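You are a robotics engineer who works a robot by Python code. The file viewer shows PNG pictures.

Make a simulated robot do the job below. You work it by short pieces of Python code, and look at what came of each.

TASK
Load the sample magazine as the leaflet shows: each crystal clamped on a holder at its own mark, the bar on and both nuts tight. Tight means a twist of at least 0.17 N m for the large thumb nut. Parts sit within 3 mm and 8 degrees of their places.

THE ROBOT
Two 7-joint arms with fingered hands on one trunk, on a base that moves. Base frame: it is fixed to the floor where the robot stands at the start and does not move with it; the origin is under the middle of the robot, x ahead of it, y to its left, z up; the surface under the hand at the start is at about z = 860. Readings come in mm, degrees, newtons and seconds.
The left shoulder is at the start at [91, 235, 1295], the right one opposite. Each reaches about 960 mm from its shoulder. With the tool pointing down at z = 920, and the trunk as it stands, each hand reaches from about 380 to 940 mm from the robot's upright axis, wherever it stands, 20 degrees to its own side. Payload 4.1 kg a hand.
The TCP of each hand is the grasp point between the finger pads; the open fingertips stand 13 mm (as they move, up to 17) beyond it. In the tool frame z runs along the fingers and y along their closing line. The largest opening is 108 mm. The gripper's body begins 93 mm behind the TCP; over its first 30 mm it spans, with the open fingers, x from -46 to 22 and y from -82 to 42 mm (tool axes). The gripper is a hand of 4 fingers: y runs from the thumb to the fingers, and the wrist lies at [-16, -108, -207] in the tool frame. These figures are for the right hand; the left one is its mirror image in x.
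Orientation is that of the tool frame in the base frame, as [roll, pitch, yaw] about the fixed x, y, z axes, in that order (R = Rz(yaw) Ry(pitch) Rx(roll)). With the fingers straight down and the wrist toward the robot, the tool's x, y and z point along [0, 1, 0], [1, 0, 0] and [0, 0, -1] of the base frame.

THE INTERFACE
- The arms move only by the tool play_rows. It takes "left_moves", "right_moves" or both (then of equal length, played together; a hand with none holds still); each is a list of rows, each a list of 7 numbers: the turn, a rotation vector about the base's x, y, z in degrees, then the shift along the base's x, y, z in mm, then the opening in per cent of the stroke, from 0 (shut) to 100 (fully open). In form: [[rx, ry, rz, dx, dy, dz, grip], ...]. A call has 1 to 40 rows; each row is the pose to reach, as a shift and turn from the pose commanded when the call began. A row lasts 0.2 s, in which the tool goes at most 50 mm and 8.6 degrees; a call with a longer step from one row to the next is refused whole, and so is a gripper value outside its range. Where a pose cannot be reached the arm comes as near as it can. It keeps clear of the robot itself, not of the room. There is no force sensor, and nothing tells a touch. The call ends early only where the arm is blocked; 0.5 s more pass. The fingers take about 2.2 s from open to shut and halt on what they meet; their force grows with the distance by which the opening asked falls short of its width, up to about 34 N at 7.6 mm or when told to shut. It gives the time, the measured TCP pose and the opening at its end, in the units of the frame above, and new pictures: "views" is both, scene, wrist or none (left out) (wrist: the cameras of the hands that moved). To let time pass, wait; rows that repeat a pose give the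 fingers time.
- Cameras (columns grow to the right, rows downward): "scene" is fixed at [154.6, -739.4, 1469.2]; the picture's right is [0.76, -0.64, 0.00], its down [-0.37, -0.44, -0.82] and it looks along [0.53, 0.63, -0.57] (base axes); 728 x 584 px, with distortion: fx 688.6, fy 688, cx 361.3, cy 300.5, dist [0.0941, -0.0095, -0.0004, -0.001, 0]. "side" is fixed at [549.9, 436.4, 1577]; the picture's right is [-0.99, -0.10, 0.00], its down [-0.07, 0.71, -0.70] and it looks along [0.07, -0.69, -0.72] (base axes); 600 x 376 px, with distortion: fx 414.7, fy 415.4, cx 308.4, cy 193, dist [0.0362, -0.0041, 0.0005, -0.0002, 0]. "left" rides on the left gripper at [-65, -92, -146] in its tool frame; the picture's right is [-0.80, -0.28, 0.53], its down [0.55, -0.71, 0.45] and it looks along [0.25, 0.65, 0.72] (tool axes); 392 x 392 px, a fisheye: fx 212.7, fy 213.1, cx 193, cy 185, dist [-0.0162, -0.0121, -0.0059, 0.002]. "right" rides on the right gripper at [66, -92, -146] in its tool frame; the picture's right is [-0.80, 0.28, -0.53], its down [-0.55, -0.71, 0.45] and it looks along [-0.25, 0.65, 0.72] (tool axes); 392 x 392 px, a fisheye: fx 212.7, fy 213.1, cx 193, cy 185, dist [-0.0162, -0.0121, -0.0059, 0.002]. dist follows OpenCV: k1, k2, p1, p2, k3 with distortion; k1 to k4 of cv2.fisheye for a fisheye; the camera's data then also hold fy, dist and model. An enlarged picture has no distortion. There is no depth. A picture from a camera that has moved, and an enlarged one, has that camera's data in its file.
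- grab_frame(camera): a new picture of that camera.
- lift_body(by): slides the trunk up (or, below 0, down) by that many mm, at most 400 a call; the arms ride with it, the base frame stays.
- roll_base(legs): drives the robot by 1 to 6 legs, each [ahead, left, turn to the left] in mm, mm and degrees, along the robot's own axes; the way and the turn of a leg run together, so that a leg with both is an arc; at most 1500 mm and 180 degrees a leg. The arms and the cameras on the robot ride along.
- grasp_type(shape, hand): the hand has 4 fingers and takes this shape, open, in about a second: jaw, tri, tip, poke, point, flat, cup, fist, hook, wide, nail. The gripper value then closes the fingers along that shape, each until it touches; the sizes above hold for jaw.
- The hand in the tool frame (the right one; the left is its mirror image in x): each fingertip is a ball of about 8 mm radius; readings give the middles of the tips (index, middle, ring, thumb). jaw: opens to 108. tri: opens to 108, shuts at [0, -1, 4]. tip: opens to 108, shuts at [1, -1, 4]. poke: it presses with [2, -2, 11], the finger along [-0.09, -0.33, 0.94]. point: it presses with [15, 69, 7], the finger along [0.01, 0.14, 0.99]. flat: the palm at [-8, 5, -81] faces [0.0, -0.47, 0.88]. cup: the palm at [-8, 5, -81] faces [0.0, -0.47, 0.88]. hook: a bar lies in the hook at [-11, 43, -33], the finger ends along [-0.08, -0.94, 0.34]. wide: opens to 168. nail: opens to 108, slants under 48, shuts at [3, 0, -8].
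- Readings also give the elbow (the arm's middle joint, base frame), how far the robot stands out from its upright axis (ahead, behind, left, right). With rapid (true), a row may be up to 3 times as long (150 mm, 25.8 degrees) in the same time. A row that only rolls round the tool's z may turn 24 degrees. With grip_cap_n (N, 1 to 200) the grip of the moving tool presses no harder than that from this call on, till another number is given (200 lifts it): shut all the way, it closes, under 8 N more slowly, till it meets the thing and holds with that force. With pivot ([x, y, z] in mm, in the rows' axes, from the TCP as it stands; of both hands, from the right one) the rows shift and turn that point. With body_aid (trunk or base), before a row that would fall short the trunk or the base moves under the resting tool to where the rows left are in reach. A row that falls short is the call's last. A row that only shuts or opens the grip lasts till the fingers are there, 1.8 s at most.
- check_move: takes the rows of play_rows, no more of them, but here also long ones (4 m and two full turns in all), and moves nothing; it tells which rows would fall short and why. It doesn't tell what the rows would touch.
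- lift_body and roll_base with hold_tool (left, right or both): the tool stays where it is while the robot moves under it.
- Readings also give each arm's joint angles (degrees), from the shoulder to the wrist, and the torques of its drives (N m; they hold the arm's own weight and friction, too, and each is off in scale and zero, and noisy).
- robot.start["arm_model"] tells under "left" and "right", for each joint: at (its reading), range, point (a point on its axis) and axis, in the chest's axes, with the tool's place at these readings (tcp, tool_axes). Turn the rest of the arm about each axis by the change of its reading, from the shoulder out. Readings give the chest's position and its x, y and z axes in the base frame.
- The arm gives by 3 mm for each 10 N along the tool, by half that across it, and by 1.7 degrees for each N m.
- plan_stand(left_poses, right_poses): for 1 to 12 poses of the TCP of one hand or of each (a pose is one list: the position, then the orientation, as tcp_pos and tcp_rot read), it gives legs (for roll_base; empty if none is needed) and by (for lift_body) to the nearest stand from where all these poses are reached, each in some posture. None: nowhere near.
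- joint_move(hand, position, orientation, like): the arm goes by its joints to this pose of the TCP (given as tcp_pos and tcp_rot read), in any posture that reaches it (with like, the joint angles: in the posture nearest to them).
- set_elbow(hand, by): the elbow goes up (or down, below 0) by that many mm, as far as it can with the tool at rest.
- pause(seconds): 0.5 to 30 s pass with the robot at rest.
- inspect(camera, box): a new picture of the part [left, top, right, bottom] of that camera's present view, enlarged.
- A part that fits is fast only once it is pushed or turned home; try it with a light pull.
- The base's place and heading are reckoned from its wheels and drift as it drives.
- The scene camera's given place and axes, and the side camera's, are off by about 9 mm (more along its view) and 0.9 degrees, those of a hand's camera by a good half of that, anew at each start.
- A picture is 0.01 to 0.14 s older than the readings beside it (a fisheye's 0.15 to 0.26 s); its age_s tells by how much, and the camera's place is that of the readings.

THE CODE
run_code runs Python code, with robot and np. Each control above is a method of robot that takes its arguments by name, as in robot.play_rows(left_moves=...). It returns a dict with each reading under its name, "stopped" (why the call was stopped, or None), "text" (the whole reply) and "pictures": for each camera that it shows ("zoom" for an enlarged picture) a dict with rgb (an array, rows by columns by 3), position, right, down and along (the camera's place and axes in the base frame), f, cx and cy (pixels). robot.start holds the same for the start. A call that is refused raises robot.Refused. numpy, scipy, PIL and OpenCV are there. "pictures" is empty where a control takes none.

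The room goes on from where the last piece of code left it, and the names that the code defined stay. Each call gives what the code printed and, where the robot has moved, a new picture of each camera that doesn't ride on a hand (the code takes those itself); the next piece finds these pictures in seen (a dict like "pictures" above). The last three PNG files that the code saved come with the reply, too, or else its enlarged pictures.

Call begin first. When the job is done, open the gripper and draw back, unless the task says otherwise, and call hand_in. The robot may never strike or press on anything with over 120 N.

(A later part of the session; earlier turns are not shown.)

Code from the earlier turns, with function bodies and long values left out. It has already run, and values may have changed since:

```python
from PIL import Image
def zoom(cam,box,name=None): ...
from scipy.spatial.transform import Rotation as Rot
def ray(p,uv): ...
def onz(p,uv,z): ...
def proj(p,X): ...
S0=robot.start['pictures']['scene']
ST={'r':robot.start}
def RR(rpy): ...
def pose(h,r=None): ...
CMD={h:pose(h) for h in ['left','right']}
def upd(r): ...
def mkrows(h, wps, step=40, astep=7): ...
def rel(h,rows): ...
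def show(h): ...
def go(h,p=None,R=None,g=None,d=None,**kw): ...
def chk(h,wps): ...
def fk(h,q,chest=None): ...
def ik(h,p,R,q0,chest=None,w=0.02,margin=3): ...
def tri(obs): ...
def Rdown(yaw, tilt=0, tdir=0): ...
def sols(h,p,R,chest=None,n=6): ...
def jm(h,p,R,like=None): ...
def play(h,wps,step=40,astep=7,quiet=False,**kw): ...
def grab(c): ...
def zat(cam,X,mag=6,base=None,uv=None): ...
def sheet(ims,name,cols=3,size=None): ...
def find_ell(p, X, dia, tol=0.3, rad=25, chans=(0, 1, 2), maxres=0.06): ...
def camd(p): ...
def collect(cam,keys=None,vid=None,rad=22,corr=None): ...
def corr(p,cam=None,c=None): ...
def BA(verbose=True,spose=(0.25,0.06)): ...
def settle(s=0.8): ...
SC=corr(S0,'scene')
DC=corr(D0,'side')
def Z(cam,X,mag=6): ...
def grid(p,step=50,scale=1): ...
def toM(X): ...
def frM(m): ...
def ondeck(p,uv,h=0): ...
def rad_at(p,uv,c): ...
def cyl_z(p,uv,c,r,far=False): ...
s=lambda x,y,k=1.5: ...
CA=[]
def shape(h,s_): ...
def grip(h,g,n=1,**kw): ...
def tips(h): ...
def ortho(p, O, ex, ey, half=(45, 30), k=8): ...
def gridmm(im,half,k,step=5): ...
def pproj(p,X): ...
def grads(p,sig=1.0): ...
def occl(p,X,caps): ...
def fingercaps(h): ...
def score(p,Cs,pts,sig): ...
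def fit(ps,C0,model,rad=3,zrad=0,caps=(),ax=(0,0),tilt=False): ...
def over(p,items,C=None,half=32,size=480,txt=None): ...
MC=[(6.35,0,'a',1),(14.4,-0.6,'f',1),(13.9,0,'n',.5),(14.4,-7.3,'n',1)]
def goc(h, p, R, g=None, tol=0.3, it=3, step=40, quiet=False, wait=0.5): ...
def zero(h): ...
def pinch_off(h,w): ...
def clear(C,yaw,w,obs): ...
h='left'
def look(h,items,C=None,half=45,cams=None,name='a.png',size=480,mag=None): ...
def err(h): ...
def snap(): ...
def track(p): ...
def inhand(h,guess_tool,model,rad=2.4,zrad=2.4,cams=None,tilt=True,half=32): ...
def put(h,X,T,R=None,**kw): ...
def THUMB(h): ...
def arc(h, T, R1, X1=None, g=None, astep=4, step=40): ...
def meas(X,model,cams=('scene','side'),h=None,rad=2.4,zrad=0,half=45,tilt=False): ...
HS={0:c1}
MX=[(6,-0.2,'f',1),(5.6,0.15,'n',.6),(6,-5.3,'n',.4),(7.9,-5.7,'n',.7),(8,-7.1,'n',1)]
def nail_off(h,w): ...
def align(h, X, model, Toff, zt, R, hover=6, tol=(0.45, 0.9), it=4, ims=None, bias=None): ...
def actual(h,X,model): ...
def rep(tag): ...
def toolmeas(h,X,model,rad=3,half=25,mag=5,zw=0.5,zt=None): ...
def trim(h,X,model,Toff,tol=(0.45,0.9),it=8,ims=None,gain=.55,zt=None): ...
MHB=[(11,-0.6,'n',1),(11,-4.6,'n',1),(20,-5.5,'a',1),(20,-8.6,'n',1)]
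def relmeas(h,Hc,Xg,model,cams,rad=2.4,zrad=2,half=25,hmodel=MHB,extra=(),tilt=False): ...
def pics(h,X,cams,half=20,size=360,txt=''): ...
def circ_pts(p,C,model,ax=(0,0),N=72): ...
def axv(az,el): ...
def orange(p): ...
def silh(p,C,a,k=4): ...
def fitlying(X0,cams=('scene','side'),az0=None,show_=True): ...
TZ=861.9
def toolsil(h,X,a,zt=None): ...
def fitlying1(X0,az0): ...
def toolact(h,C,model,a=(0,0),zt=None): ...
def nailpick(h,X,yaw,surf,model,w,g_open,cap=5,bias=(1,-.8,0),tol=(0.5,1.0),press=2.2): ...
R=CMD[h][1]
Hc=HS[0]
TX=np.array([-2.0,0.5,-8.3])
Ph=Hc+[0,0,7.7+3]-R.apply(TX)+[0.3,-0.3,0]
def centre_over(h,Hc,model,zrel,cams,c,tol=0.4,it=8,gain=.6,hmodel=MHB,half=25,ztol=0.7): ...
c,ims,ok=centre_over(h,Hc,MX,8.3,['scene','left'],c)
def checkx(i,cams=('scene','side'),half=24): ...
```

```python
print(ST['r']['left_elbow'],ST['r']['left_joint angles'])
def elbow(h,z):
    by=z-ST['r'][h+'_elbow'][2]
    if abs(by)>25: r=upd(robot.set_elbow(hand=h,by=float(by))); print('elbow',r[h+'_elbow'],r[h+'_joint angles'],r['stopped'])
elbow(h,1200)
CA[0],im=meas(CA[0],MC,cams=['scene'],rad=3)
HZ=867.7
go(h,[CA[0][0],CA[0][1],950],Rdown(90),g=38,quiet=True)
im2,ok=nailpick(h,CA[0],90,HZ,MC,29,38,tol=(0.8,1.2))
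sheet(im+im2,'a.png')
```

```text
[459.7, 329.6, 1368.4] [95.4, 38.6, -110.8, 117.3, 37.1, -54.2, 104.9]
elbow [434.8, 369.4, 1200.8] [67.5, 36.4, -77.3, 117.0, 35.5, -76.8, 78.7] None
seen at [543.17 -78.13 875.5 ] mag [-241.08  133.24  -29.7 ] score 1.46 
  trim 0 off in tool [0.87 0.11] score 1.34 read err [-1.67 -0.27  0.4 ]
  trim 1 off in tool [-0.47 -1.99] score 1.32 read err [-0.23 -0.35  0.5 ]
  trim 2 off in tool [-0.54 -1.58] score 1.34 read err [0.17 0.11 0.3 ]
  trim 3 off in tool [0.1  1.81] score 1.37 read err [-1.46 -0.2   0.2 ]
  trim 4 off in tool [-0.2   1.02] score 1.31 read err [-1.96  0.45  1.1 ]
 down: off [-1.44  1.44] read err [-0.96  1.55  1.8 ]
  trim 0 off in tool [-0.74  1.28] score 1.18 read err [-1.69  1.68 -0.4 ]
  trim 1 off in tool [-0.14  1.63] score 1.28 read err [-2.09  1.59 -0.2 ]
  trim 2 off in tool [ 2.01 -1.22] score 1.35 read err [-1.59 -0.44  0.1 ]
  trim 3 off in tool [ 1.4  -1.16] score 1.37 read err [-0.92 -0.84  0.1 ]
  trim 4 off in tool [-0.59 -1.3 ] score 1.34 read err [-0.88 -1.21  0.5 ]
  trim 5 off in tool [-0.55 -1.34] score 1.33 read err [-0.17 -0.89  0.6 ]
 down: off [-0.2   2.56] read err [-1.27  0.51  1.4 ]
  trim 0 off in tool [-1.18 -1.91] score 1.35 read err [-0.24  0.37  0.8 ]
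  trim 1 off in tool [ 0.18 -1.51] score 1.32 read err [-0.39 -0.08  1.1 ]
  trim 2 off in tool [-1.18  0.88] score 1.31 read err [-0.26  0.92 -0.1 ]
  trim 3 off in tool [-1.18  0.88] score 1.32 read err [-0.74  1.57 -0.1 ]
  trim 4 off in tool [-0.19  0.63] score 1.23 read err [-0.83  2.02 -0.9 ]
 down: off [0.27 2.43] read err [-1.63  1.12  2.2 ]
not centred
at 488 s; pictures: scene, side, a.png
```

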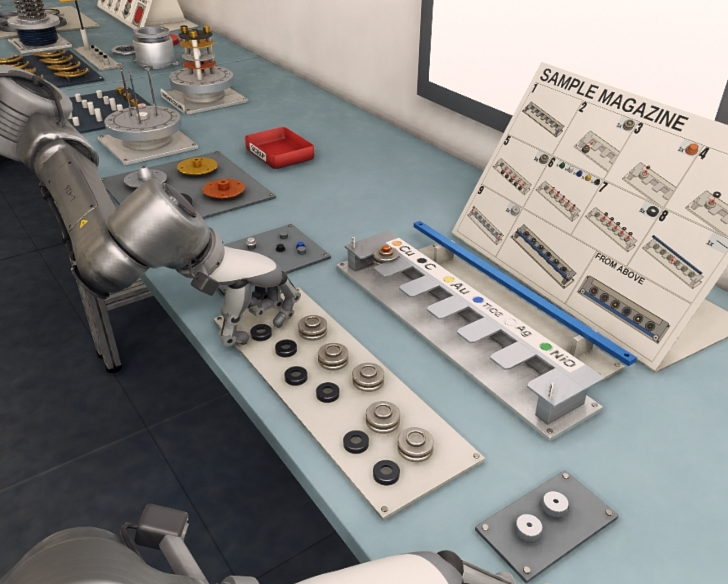

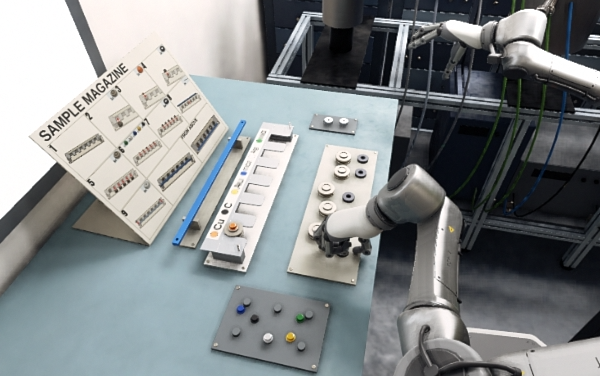

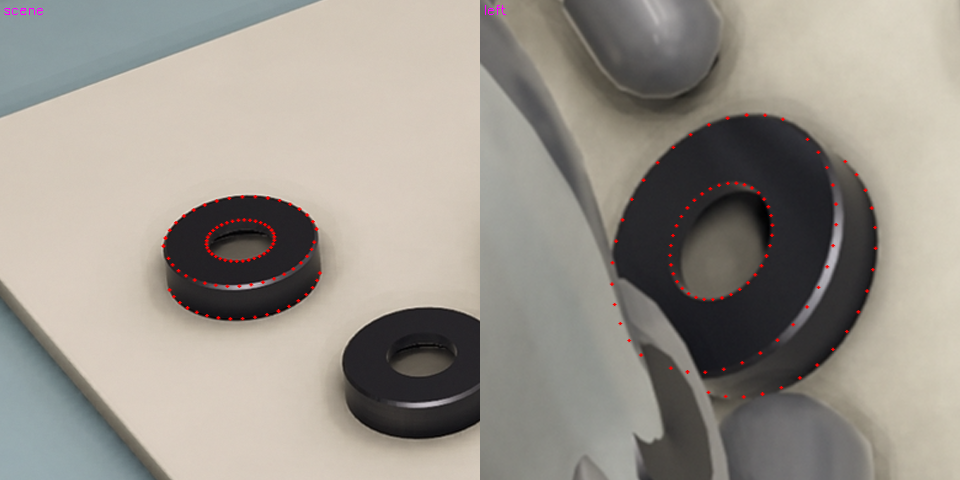

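```python
X=CA[0]
r=grip(h,0,grip_cap_n=5); r=settle(.5); print(r['t'],r['left_opening'],r['left_fingertips'][0],r['left_fingertips'][3],err(h))
ims=pics(h,X,['scene',h],half=27,txt='shut')
go(h,d=[0,0,8],step=8,quiet=True)
for w in [.5,3,5,7]:
    r=settle(w); print(r['t'],r['left_opening'],r['left_fingertips'][0],r['left_fingertips'][3],err(h))
    ims+=pics(h,X+[0,0,4],['scene',h],half=27,txt=str(r['t']))
sheet(ims,'a.png',cols=4)
```

```text
490.2 24.3 [-1.6, 20.6, -8.8] [0.2, -19.7, -8.3] [-1.03  0.22  2.3 ]
491.4 23.3 [-2.1, 18.7, -7.1] [0.0, -19.0, -8.5] [0.07 0.12 1.5 ]
494.4 22.5 [-2.1, 18.7, -7.1] [0.0, -19.0, -8.5] [0.07 0.12 1.5 ]
499.4 22.4 [-2.1, 18.7, -7.1] [0.0, -19.0, -8.5] [0.07 0.12 1.4 ]
506.4 22.4 [-2.1, 18.7, -7.1] [0.0, -19.0, -8.5] [0.07 0.12 1.4 ]
at 506 s; pictures: scene, side, a.png
```

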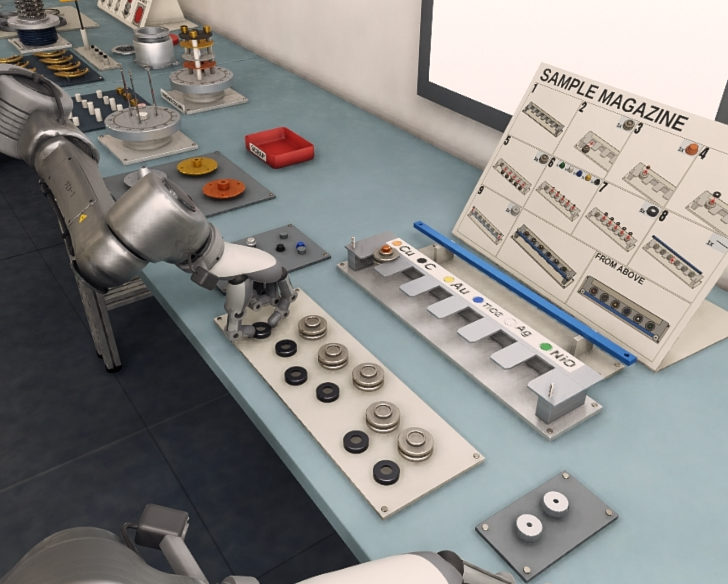

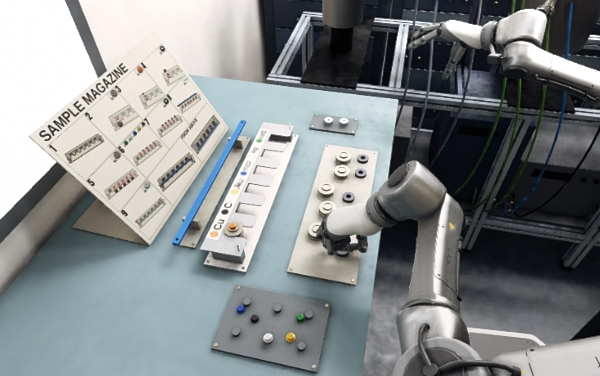

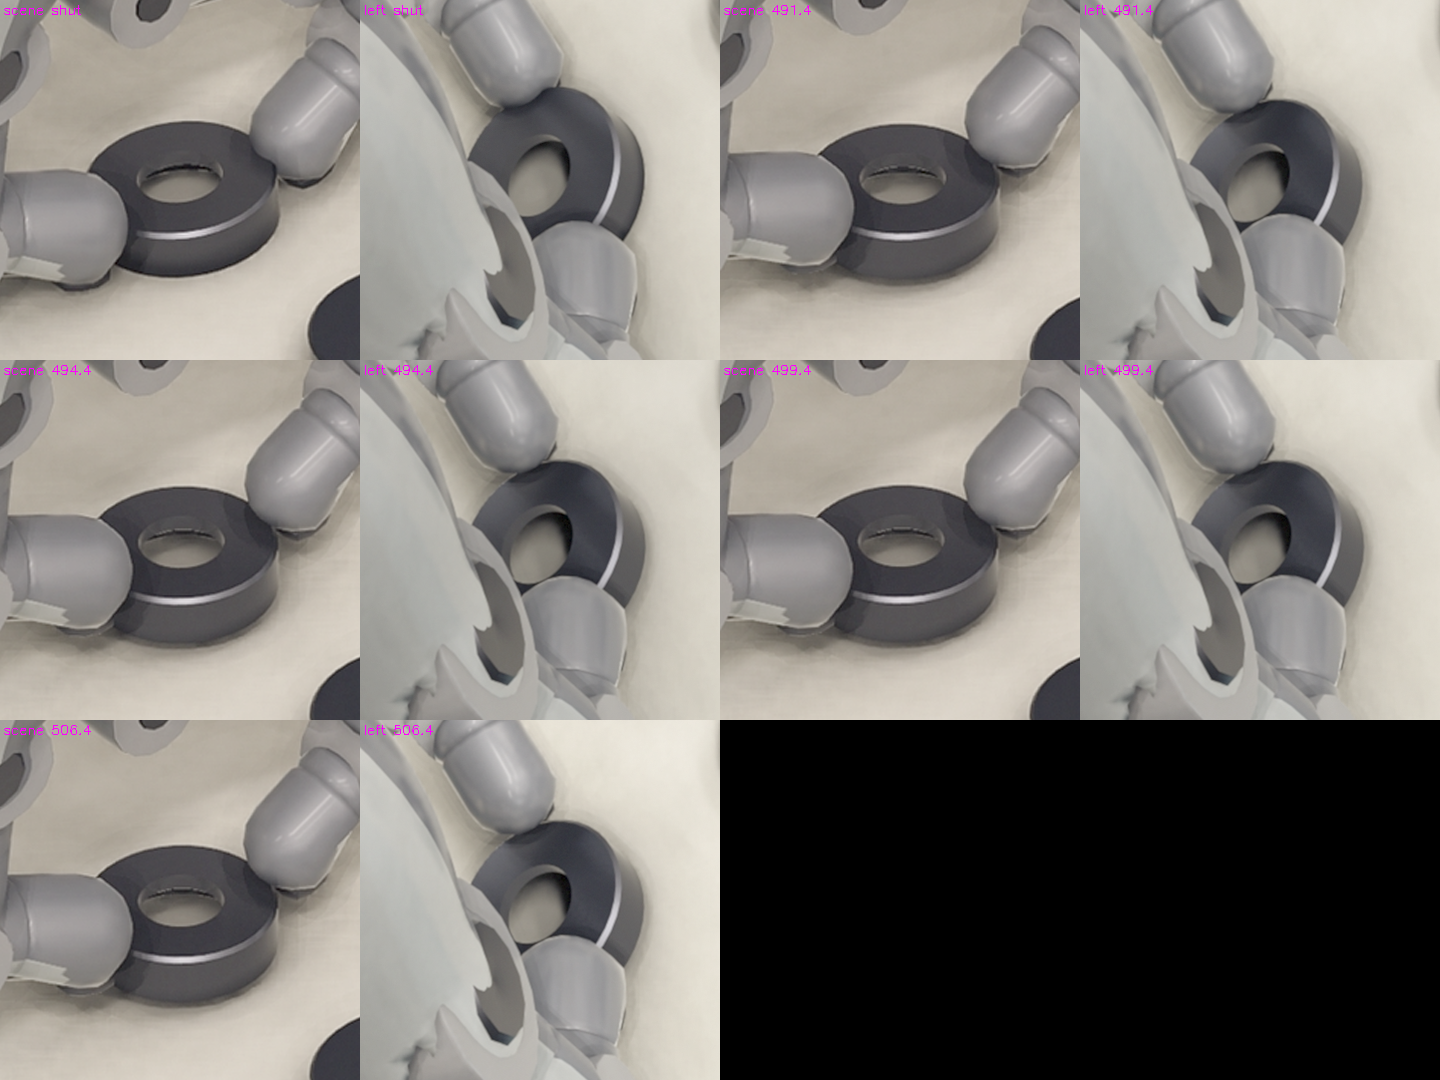

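```python
MHF=[(19.25,-4.8,'n',1),(20,-5.55,'a',1),(20,-8.8,'n',1)]
MHB=MHF+[(10.4,-0.1,'n',.8),(11,-0.7,'n',.8),(11,-4.75,'n',.8)]
MC=[(6.35,0,'a',1),(14.4,-0.5,'f',1),(13.9,0,'n',.5),(14.45,-0.55,'n',.5),(14.45,-7.3,'n',1)]
R=Rdown(62); Hc=HS[0]; TC=np.array([-0.8,0,-5.3])
Ph=Hc+[0,0,15.5]-R.apply(TC)+[1,-0.5,0]
P0=CMD[h][0]; R0=CMD[h][1]
play(h,[(P0*[1,1,0]+[0,0,895],R0,0,8),([640,-70,905],Rdown(75),0,15),([700,-70,932],R,0,15),(Ph*[1,1,0]+[0,0,932],R,0,12),(Ph,R,0,3)],astep=3); settle(.5)
c,ims=relmeas(h,Hc,Hc+[0,0,15.5],MC,['scene','left'],rad=3.2,zrad=2.4,hmodel=MHF,half=28,tilt=True)
sheet(ims,'a.png',size=700)
```

```text
left t 512.3 pos [770.1 -80.9 925.7] rot [179.8, -0.1, 62.1] open 22.8 err [-1.81  0.55  0.08] [-0.01 -0.22  0.1 ]
   cam shift [-1.56  0.62] 1.27  rel [ 1.87  2.78 14.96] score 1.40 open 22.8 t 512.8 [ 1.52 -4.24]
at 513 s; pictures: scene, side, a.png
```

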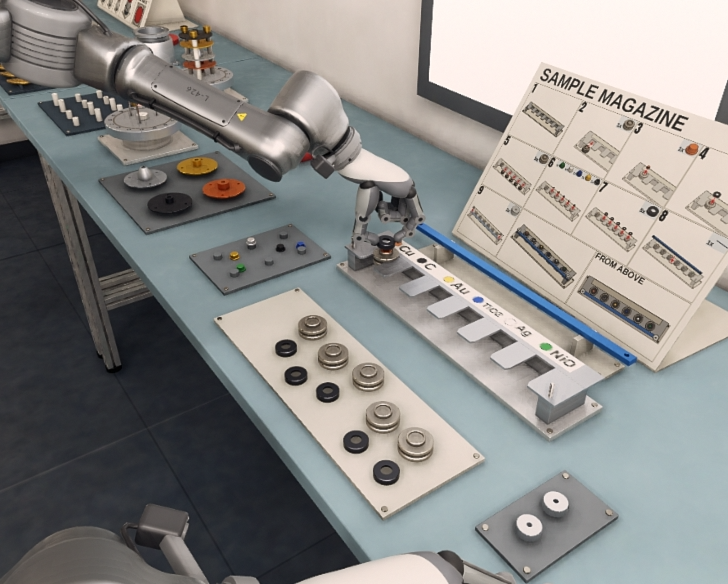

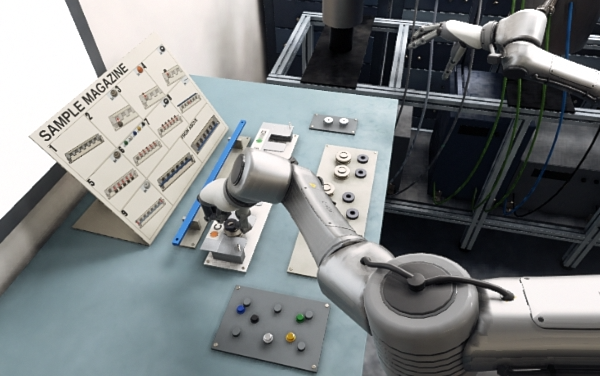

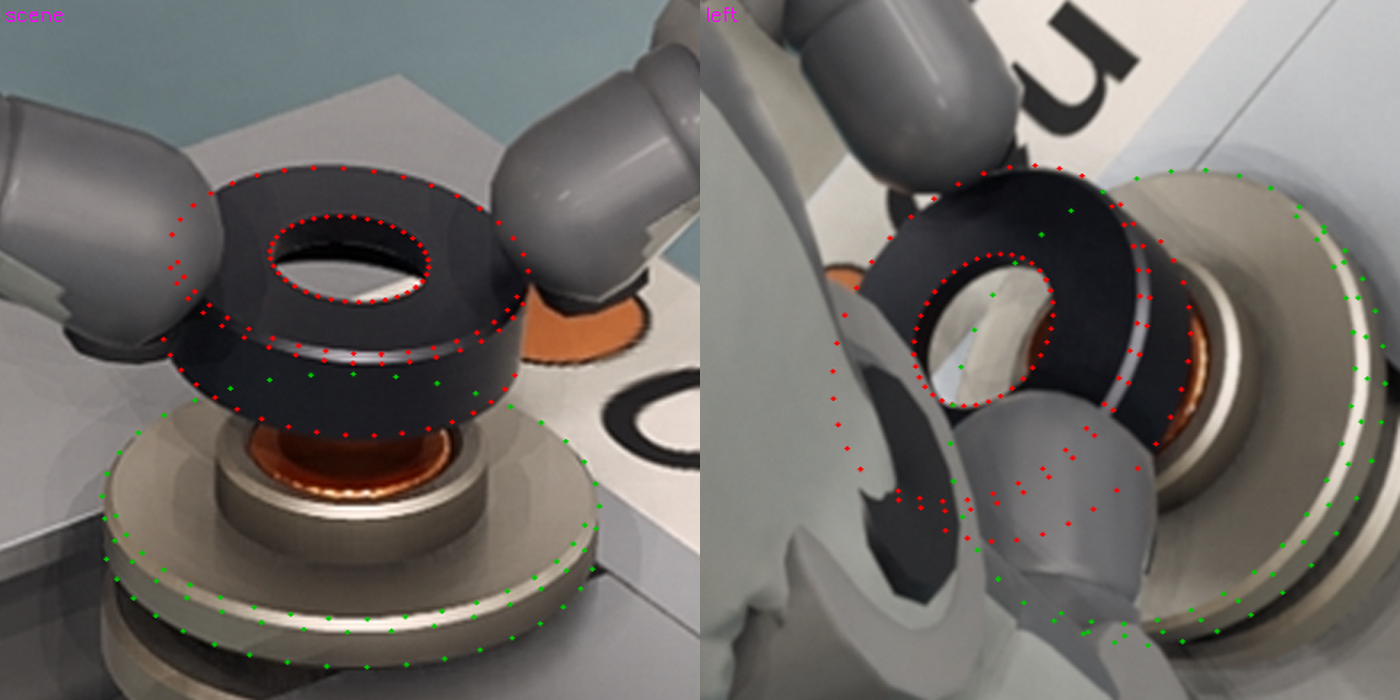

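```python
def level(h,c,axdeg,newc):
    a=np.r_[np.radians(axdeg),1.]; a/=np.linalg.norm(a); rv=np.cross(a,[0,0,1.]); Q=Rot.from_rotvec(rv)
    P,R=CMD[h]; go(h,newc+Q.apply(P-c),Q*R,step=2,astep=2,quiet=True); settle(.5)
level(h,c,[1.5,-4.2],Hc+[0,0,14])
c,ims=relmeas(h,Hc,Hc+[0,0,14],MC,['scene','left'],rad=2.8,zrad=1.6,hmodel=MHF,half=28,tilt=True)
if np.hypot(*(c-Hc)[:2])<2.2:
    c,ims,ok=centre_over(h,Hc,MC,9.2,['scene','left'],c,tol=.45,hmodel=MHF,half=28,ztol=.9,it=6); print(ok)
sheet(ims,'a.png',size=700)
```

```text
cam shift [-0.59  1.13] 1.18  rel [ 1.38 -0.56 13.96] score 1.49 open 22.8 t 514.3 [-0.18 -0.65]
   cam shift [-0.61  0.46] 1.36  rel [-0.59 -0.06  9.39] score 1.31 open 22.8 t 516.0 
   cam shift [-0.57  0.44] 1.34  rel [-0.57 -0.1   9.45] score 1.31 open 22.8 t 516.8 
   cam shift [-0.87  0.47] 1.39  rel [0.71 0.28 9.12] score 1.34 open 22.8 t 517.7 
   cam shift [0.25 0.2 ] 1.34  rel [-0.31 -0.11  8.77] score 1.34 open 22.8 t 518.7 
True
at 519 s; pictures: scene, side, a.png
```

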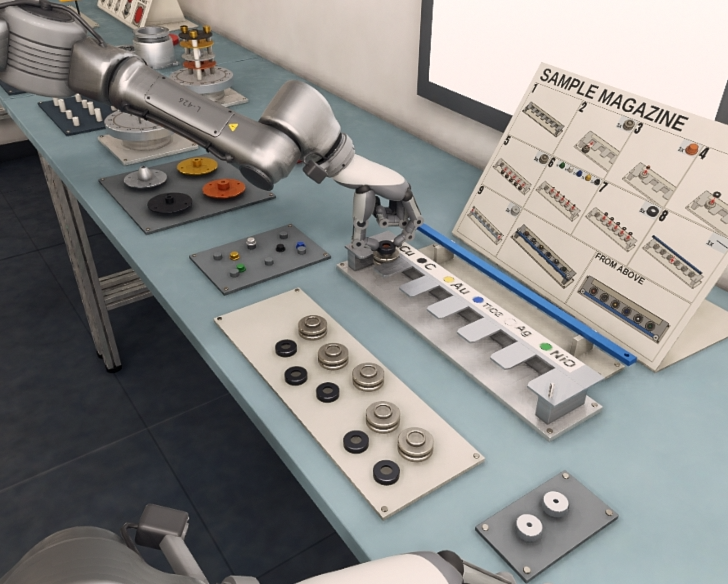

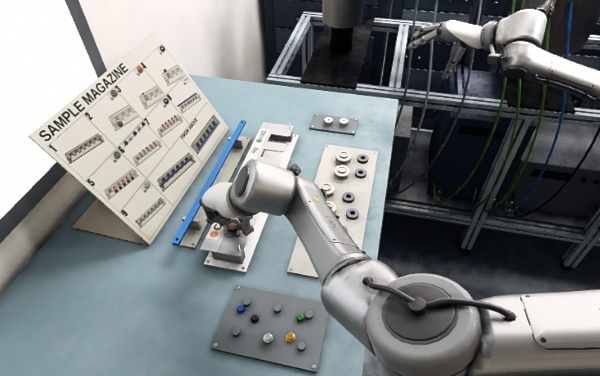

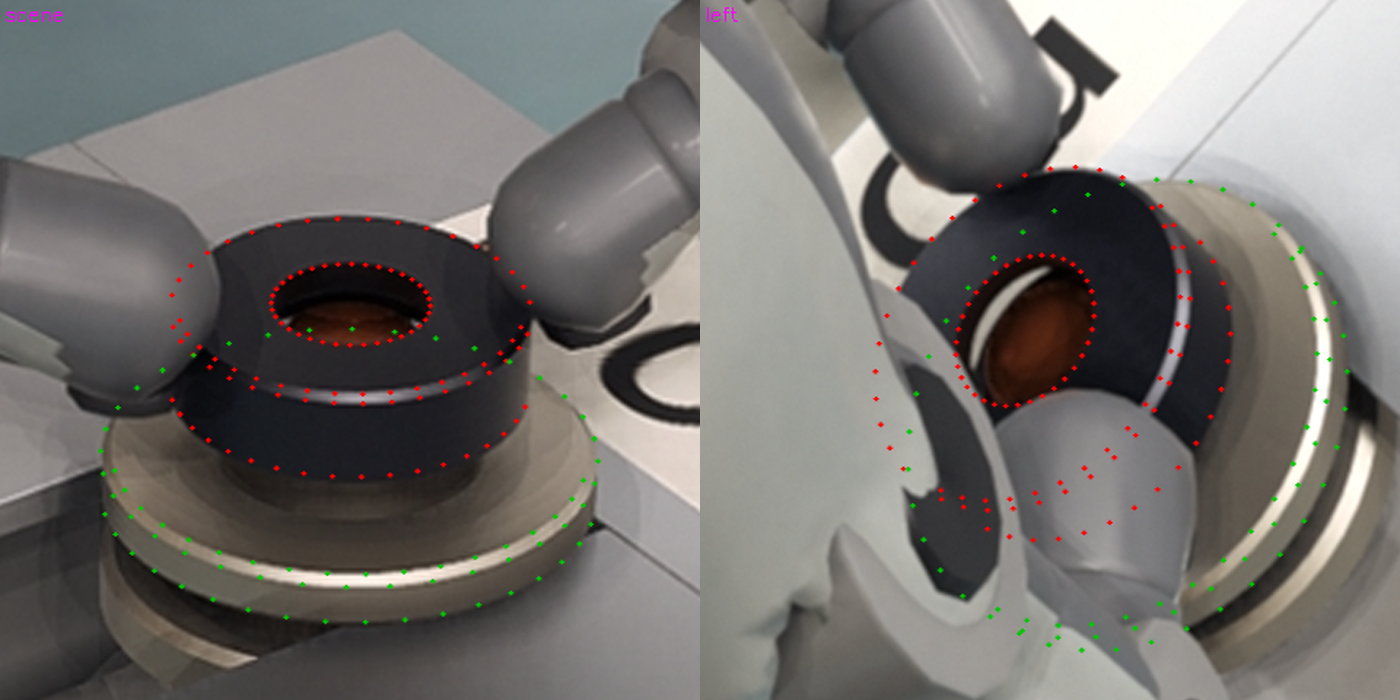

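```python
go(h,d=[0,0,-3.5],step=.8,quiet=True); settle(.5)
c,ims=relmeas(h,Hc,Hc+[0,0,5.5],MC,['scene','left'],rad=2,zrad=2.8,hmodel=MHF,half=28,tilt=True); print(err(h))
go(h,d=[0,0,-3.5],step=.8,quiet=True); settle(.5)
c,im2=relmeas(h,Hc,Hc+[0,0,4.5],MC,['scene','left'],rad=2,zrad=2.8,hmodel=MHF,half=28,tilt=True); print(err(h))
sheet(ims+im2,'a.png',cols=2,size=560)
```

```text
cam shift [-0.96  0.99] 1.40  rel [-0.6   0.25  5.39] score 1.48 open 22.8 t 520.6 [0.54 0.31]
[-1.5   1.41  0.53]
   cam shift [-0.03 -0.57] 1.41  rel [-0.26 -0.15  3.31] score 1.18 open 21.7 t 522.1 [-0.14 -0.  ]
[-1.7   0.41  0.23]
at 522 s; pictures: scene, side, a.png
```

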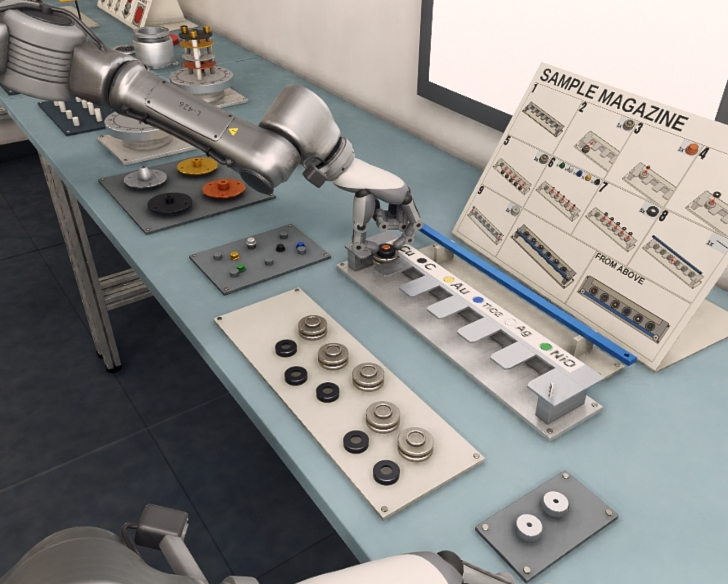

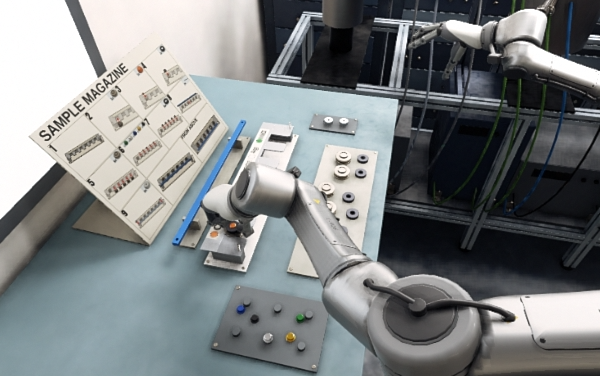

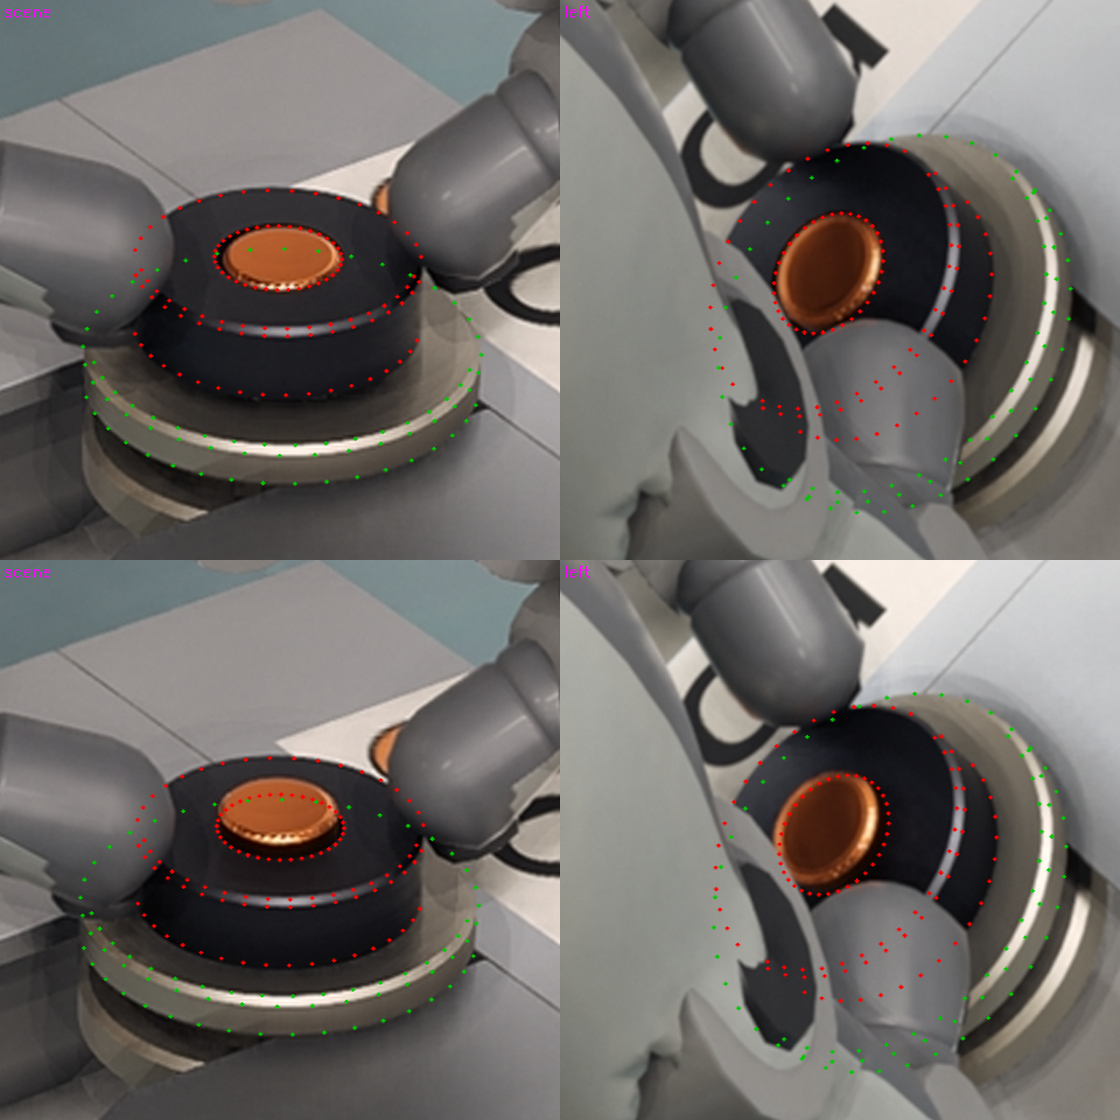

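```python
MCS=[(6.35,0,'n',1)]+MC[1:]
go(h,d=[0,0,-3],step=.8,quiet=True); settle(.5)
c,ims=relmeas(h,Hc,Hc+[0,0,3.2],MCS,['scene','left'],rad=1.2,zrad=1.6,hmodel=MHF,half=28); print(err(h))
go(h,d=[0,0,6.5],step=.8,quiet=True); settle(.5)
c,im2=relmeas(h,Hc,Hc+[0,0,4.5],MCS,['scene','left'],rad=1.2,zrad=2.4,hmodel=MHF,half=28); print(err(h))
sheet(ims+im2,'a.png',cols=2,size=560)
```

```text
cam shift [-0.48  0.34] 1.43  rel [-0.15 -0.04  3.22] score 1.31 open 23.3 t 523.6 
[-1.2   0.41  2.53]
   cam shift [0.72 0.17] 1.49  rel [-0.36 -0.43  4.07] score 1.18 open 17.3 t 526.5 
[-2.7   0.01  0.53]
at 528 s; pictures: scene, side, a.png
```

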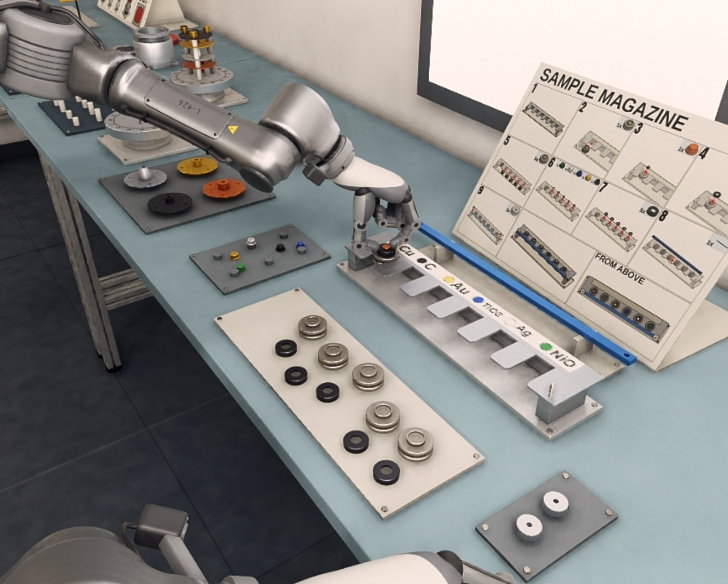

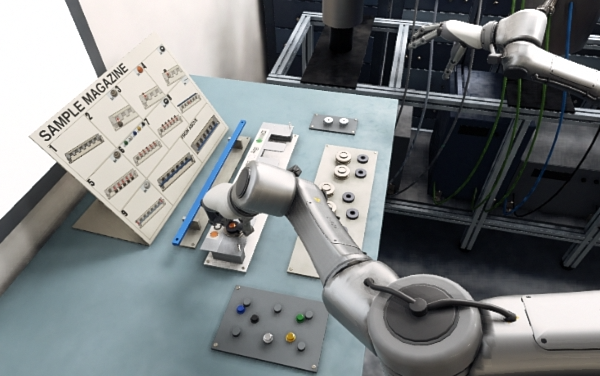

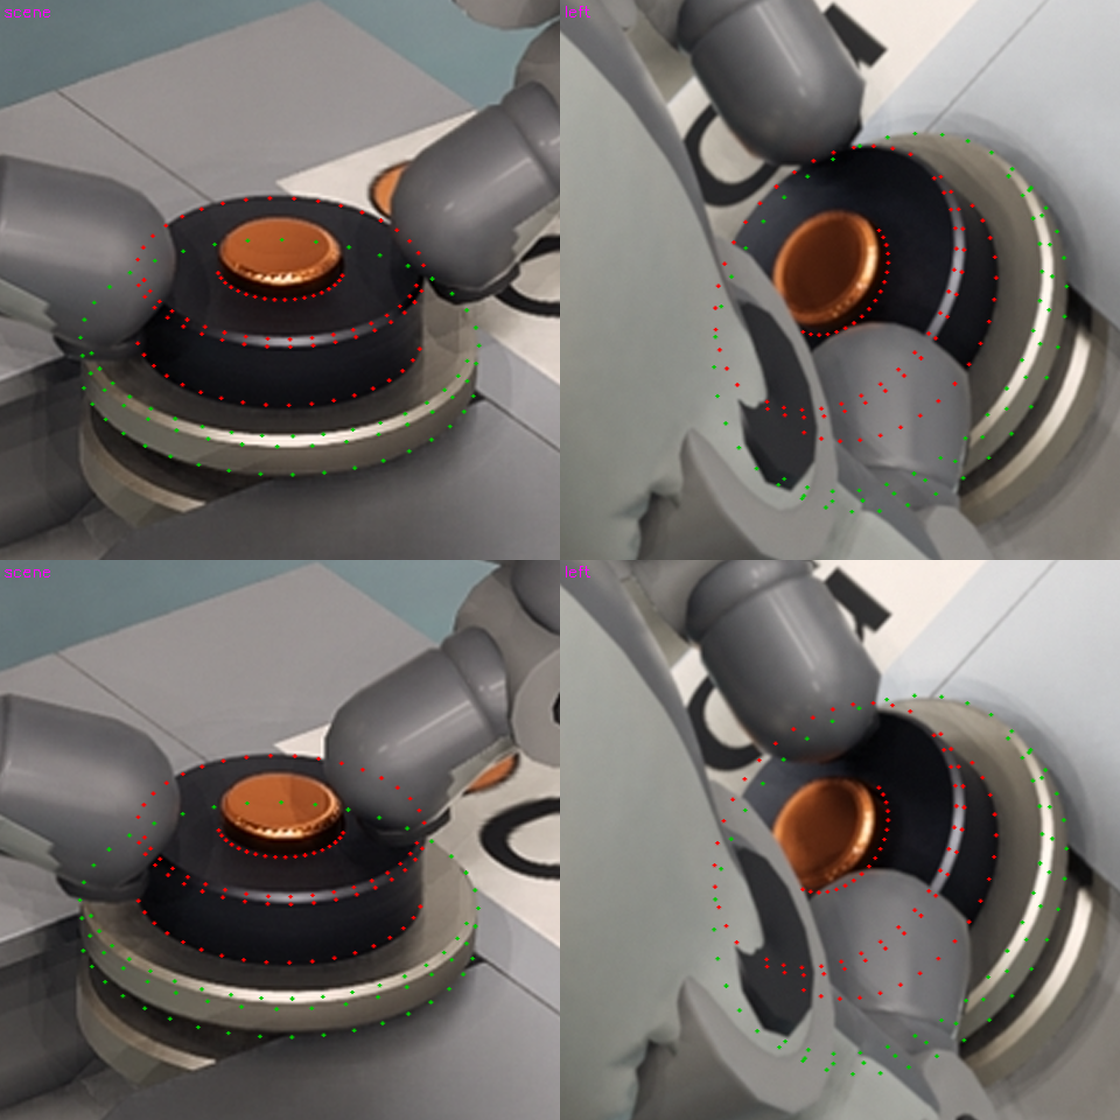

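```python
grip(h,36); go(h,d=[0,0,12],step=4,quiet=True); go(h,d=[0,0,50],step=15,quiet=True)
go(h,[600,-20,1000],Rdown(70),quiet=True); settle(.5)
def checkc(i,cams=('scene','side'),half=24,size=600):
    Hc,_=meas(HS[i],MHF,cams=cams,rad=1.6,zrad=.8 if len(cams)>1 else 0); HS[i]=Hc
    ps=[Z(cn,Hc) for cn in cams]; c,sc,ax=fit(ps,Hc+[0,0,3.6],MCS,rad=1.2,zrad=1.6,tilt=True); print('cap rel',c-Hc,'tilt',np.degrees(ax),round(sc,2))
    return [over(p,[],C=Hc,half=half,size=size,txt=p['cam']) for p in ps]
sheet(checkc(0),'a.png')
```

```text
seen at [770.51 -81.7  915.53] mag [-14.7  154.42  10.33] score 1.29 
cap rel [0.04 0.03 3.05] tilt [-0.25 -0.  ] 1.76
at 535 s; pictures: scene, side, a.png
```

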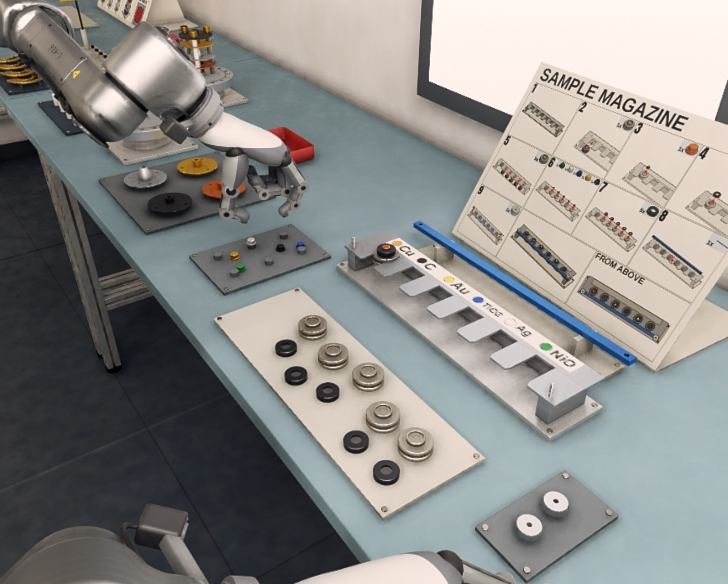

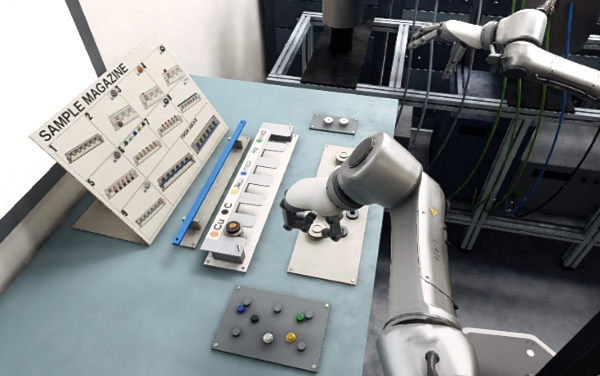

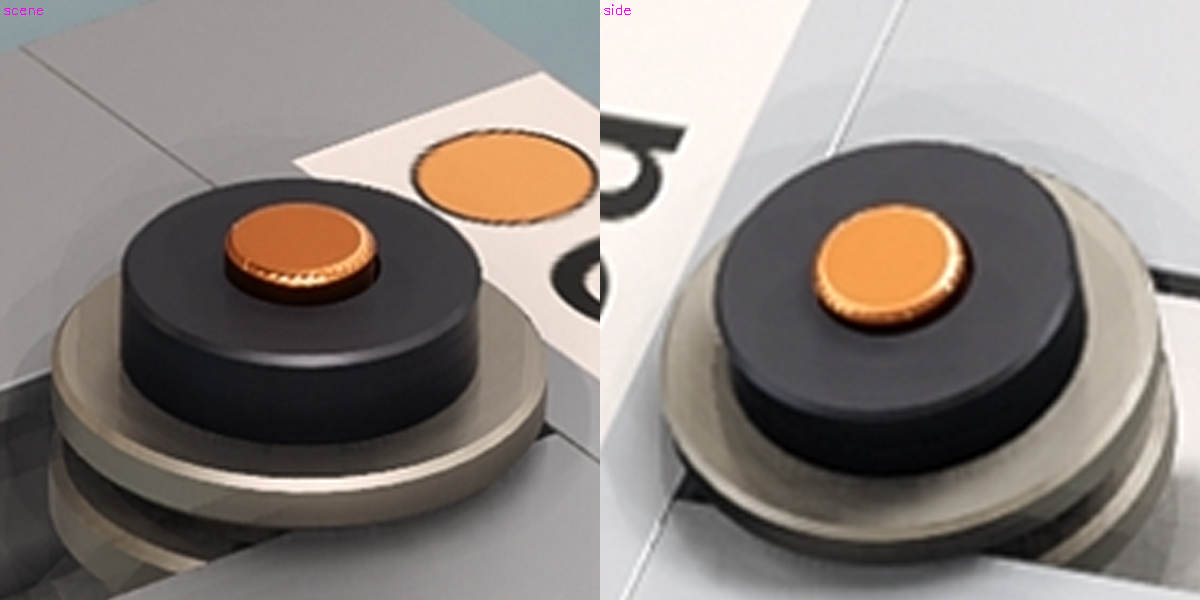

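```python
print('frame feet',onz(DC,[(467,247),(570,265)],0)); print('table corner',onz(DC,[(397,99)],TZ),onz(SC,[(358,560),(70,190)],TZ))
print('base corners',onz(DC,[(466,330),(560,345),(425,375)],250))
print('scene cam in side',proj(DC,SC['position']))
g=grab('right'); Image.fromarray(g['rgb']).resize((784,784)).save('a.png')
sheet([zoom('side',[300,0,600,280])['rgb']],'b.png',size=1000)
print(ST['r']['stands out'])
for q in [[-10,8,0,15,0,0,0],[-35,10,0,100,0,-20,0],[-45,10,0,110,0,-40,0],[-45,12,-20,110,0,-40,0]]:
    p,Rt,pts=fk('right',q); print(q,p,Rot.from_matrix(Rt).as_euler('xyz',degrees=True),'elbow',pts[3],'wrist',pts[5],'px',proj(S0,np.array([pts[3],pts[5],p])+[30,-230,0]).round().tolist())
```

```text
frame feet [[ -41.1  -799.18    0.  ]
 [-475.04 -749.76   -0.  ]]
table corner [[ 409.79 -666.2   861.9 ]] [[ 420.56 -426.27  861.9 ]
 [ 526.39  530.93  861.9 ]]
base corners [[ 108.38 -254.57  250.  ]
 [-182.16 -238.87  250.  ]
 [ 256.16  -90.9   250.  ]]
scene cam in side [[ 566.14 -165.29]]
[663.0, 289.0, 435.0, 672.0]
[-10, 8, 0, 15, 0, 0, 0] [  10.63 -421.91  361.6 ] [-148.55    8.2    88.36] elbow [  29.29 -293.44  913.53] wrist [  26.6  -405.22  594.58] px [[-40.0, 1051.0], [140.0, 1395.0], [177.0, 1464.0]]
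[-35, 10, 0, 100, 0, -20, 0] [ 282.74 -438.46  634.24] [170.76  11.32  85.76] elbow [-137.07 -290.64  966.62] wrist [ 144.48 -407.44  820.62] px [[-641.0, 1511.0], [275.0, 1118.0], [453.0, 1036.0]]
[-45, 10, 0, 110, 0, -40, 0] [ 151.56 -438.99  640.48] [-169.52   12.1    84.76] elbow [-194.37 -278.54 1005.38] wrist [  85.74 -401.97  862.09] px [[-1028.0, 1701.0], [167.0, 1212.0], [324.0, 1226.0]]
[-45, 12, -20, 110, 0, -40, 0] [ 152.23 -261.98  610.96] [-167.57   -0.58  100.47] elbow [-196.04 -280.68 1007.1 ] wrist [  95.33 -291.35  836.16] px [[-1045.0, 1719.0], [110.0, 971.0], [206.0, 957.0]]
at 535 s; pictures: a.png, b.png
```

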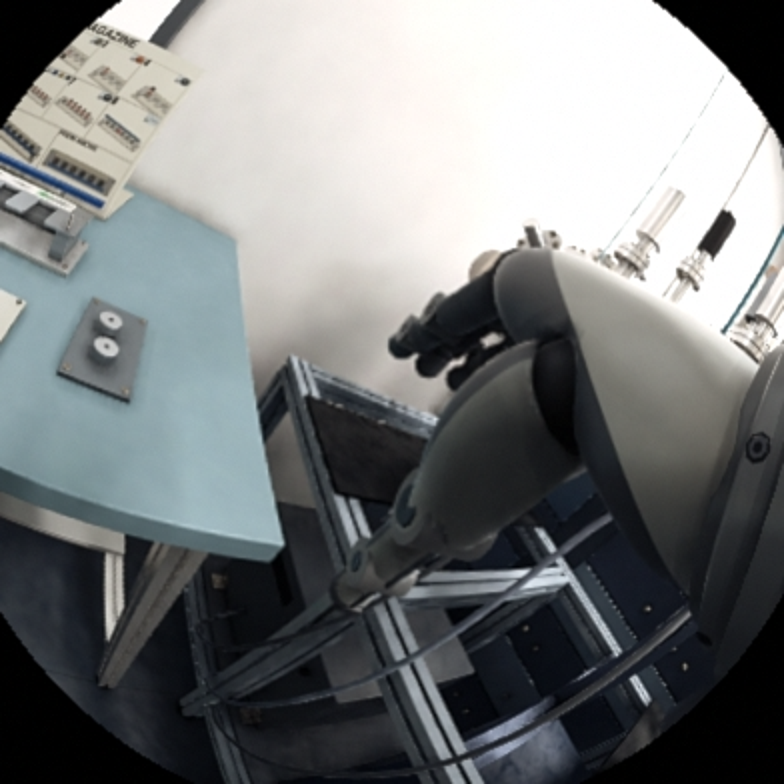

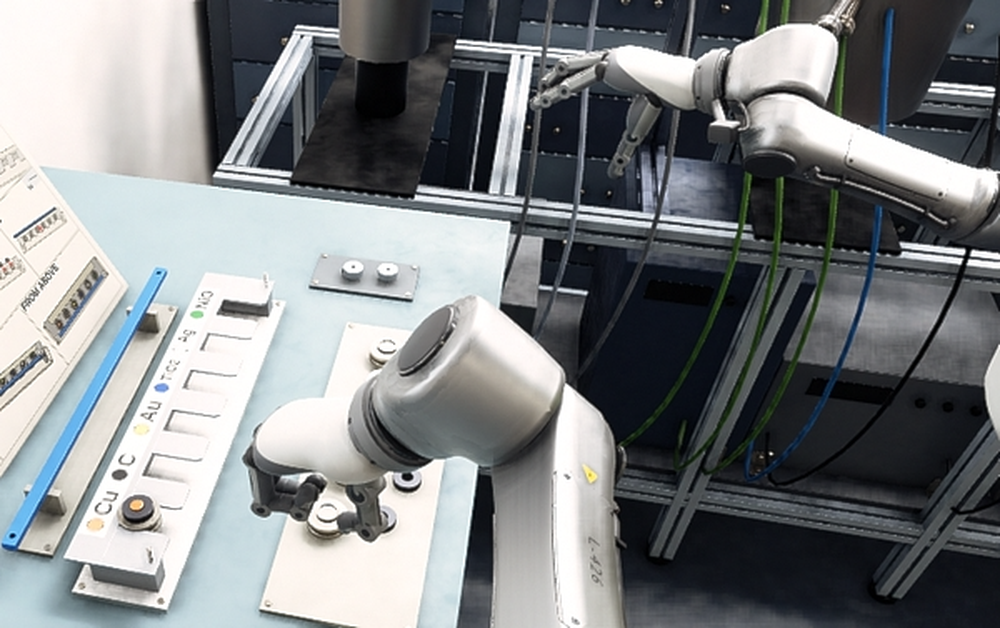

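```python
qr=np.array(ST['r']['right_joint angles'])
for P_,R_ in [([270,-400,850],Rdown(75,30,170)),([250,-380,800],Rdown(85,25,180)),([280,-400,900],Rdown(75,45,170))]:
    q,e=ik('right',np.array(P_,float),R_,qr); p,Rt,pts=fk('right',q); print(P_,q,round(e,1),'elbow',pts[3],'wrist',pts[5],'px',proj(S0,np.array([pts[3],pts[5],p])+[0,-200,0]).round().tolist())
    print(chk('right',[([290,-520,950],Rdown(68,30,160)),(P_,R_)]).split('\n')[0])
ql=np.array(ST['r']['left_joint angles'])
for P_,yw in [([736,-389,920],62),([712,-386,908],84),([703,-432,930],30),([703,-432,930],90),([565,-515,880],50),([607,-515,880],50),([857,-246,905],84),([624,117,868],10),([507,-371,868],60),([747,-32,930],120)]:
    q,e=ik('left',np.array(P_,float)+[-20,200,0],Rdown(yw),ql); print(P_,yw,q.round(),round(e,1))
```

```text
[270, -400, 850] [-53.32   7.55  -0.27 132.09  -2.61 -14.58  17.63] 0.0 elbow [-234.12 -250.32 1041.04] wrist [  73.68 -372.28  974.52] px [[-1411.0, 1644.0], [-16.0, 1107.0], [359.0, 888.0]]
every row is in reach
[250, -380, 800] [-54.28  17.5   -5.39 126.     1.26  -9.82  15.86] 0.0 elbow [-243.06 -310.23 1061.76] wrist [  63.45 -386.78  941.31] px [[-893.0, 1346.0], [-13.0, 1188.0], [320.0, 911.0]]
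every row is in reach
[280, -400, 900] [-55.01   4.     1.03 131.85  -0.77   2.11  14.65] 0.0 elbow [-238.08 -225.31 1045.43] wrist [  58.6  -367.85  968.99] px [[-1430.0, 1561.0], [-54.0, 1135.0], [370.0, 845.0]]
every row is in reach
[736, -389, 920] 62 [ 76.   6. -86.  62.  47. -50.  61.] 0.0
[712, -386, 908] 84 [ 74.   3. -87.  64.  38. -66.  86.] 0.0
[703, -432, 930] 30 [ 76.   4. -78.  59.  67. -44.  15.] 0.0
[703, -432, 930] 90 [ 78.  -5. -86.  56.  42. -70.  90.] 0.0
[565, -515, 880] 50 [ 73.  -5. -92.  71.  36. -55.  71.] 0.0
[607, -515, 880] 50 [ 74.  -7. -91.  62.  41. -49.  65.] 0.0
[857, -246, 905] 84 [ 76.   5. -86.  36.  55. -45.  58.] 0.1
[624, 117, 868] 10 [ 39.  60. -48.  91. 100. -59. -57.] 0.1
[507, -371, 868] 60 [ 63.  14. -94. 103.  21. -73.  88.] 0.0
[747, -32, 930] 120 [ 64.  40. -79.  92.  36. -82. 104.] 0.0
at 535 s; pictures: scene, side
```

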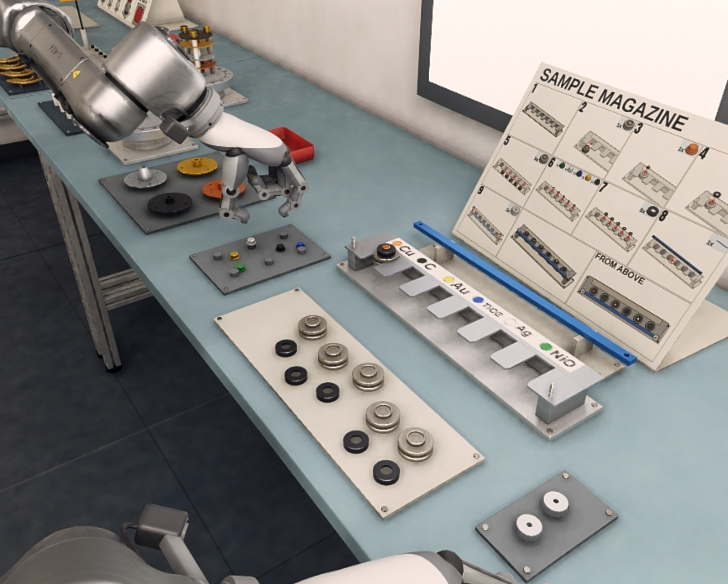

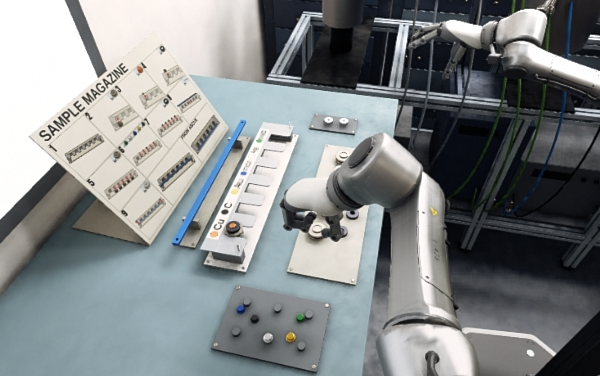

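```python
go('right',g=30,quiet=True)
play('right',[([290,-520,970],Rdown(68,30,160),30),([270,-385,890],Rdown(80,35,175),30)],step=20); print(ST['r']['stands out'],ST['r']['right_elbow'])
go('left',[600,60,1060],Rdown(70),quiet=True); settle(.5)
if ST['r']['stands out'][3]<480:
    r=upd(robot.roll_base(legs=[[20,-220,0]])); print(r['text'])
    settle(1)
    for hh in ['left','right']: CMD[hh]=pose(hh)
```

```text
right t 540.7 pos [ 269.1 -384.9  888.1] rot [145.1, -2.5, 80.5] open 31.2 err [-0.9  0.1 -1.9] [-0.36  0.06 -0.4 ]
[663.0, 321.0, 436.0, 432.0] [-254.2, -265.3, 1064.6]
t: 544.9
left_tcp_pos: [622.8, -159.5, 1062.6]
left_tcp_rot: [179.7, 0.0, 69.5]
left_opening: 38.4
left_shape: nail
left_fingertips: [[-1.4, 27.4, -7.2], [10.2, -4.5, -51.1], [27.3, -7.2, -60.4], [0.6, -28.3, -9.2]]
left_joint angles: [73.5, 51.8, -77.6, 125.8, 44.3, -71.4, 77.2]
left_joint torques: [20.88, 5.8, 10.25, 0.63, -1.67, 0.32, 0.16]
left_elbow: [437.2, 228.8, 1278.6]
right_tcp_pos: [289.1, -602.8, 888.8]
right_tcp_rot: [145.2, -3.0, 80.3]
right_opening: 31.2
right_shape: jaw
right_fingertips: [[9.0, 23.5, 4.1], [-9.8, 24.0, 4.1], [-27.4, 24.3, -0.2], [-2.5, -23.3, 3.0]]
right_joint angles: [-57.5, 12.0, -1.8, 136.0, -3.4, -8.1, 20.1]
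right_joint torques: [-8.42, 5.73, 3.0, 8.79, -1.09, 1.52, 0.02]
right_elbow: [-232.1, -484.7, 1069.4]
trunk travel left (down, up): [-796.0, 144.0]
robot x, y, heading: [24.4, -218.1, -0.3]
stands out: [664.0, 321.0, 513.0, 434.0]
chest position: [24.1, -216.9, 1288.9]
chest axes: [[1.0, -0.0066, -0.0017], [0.0066, 1.0, 0.0014], [0.0017, -0.0014, 1.0]]
at 546 s; pictures: scene, side
```

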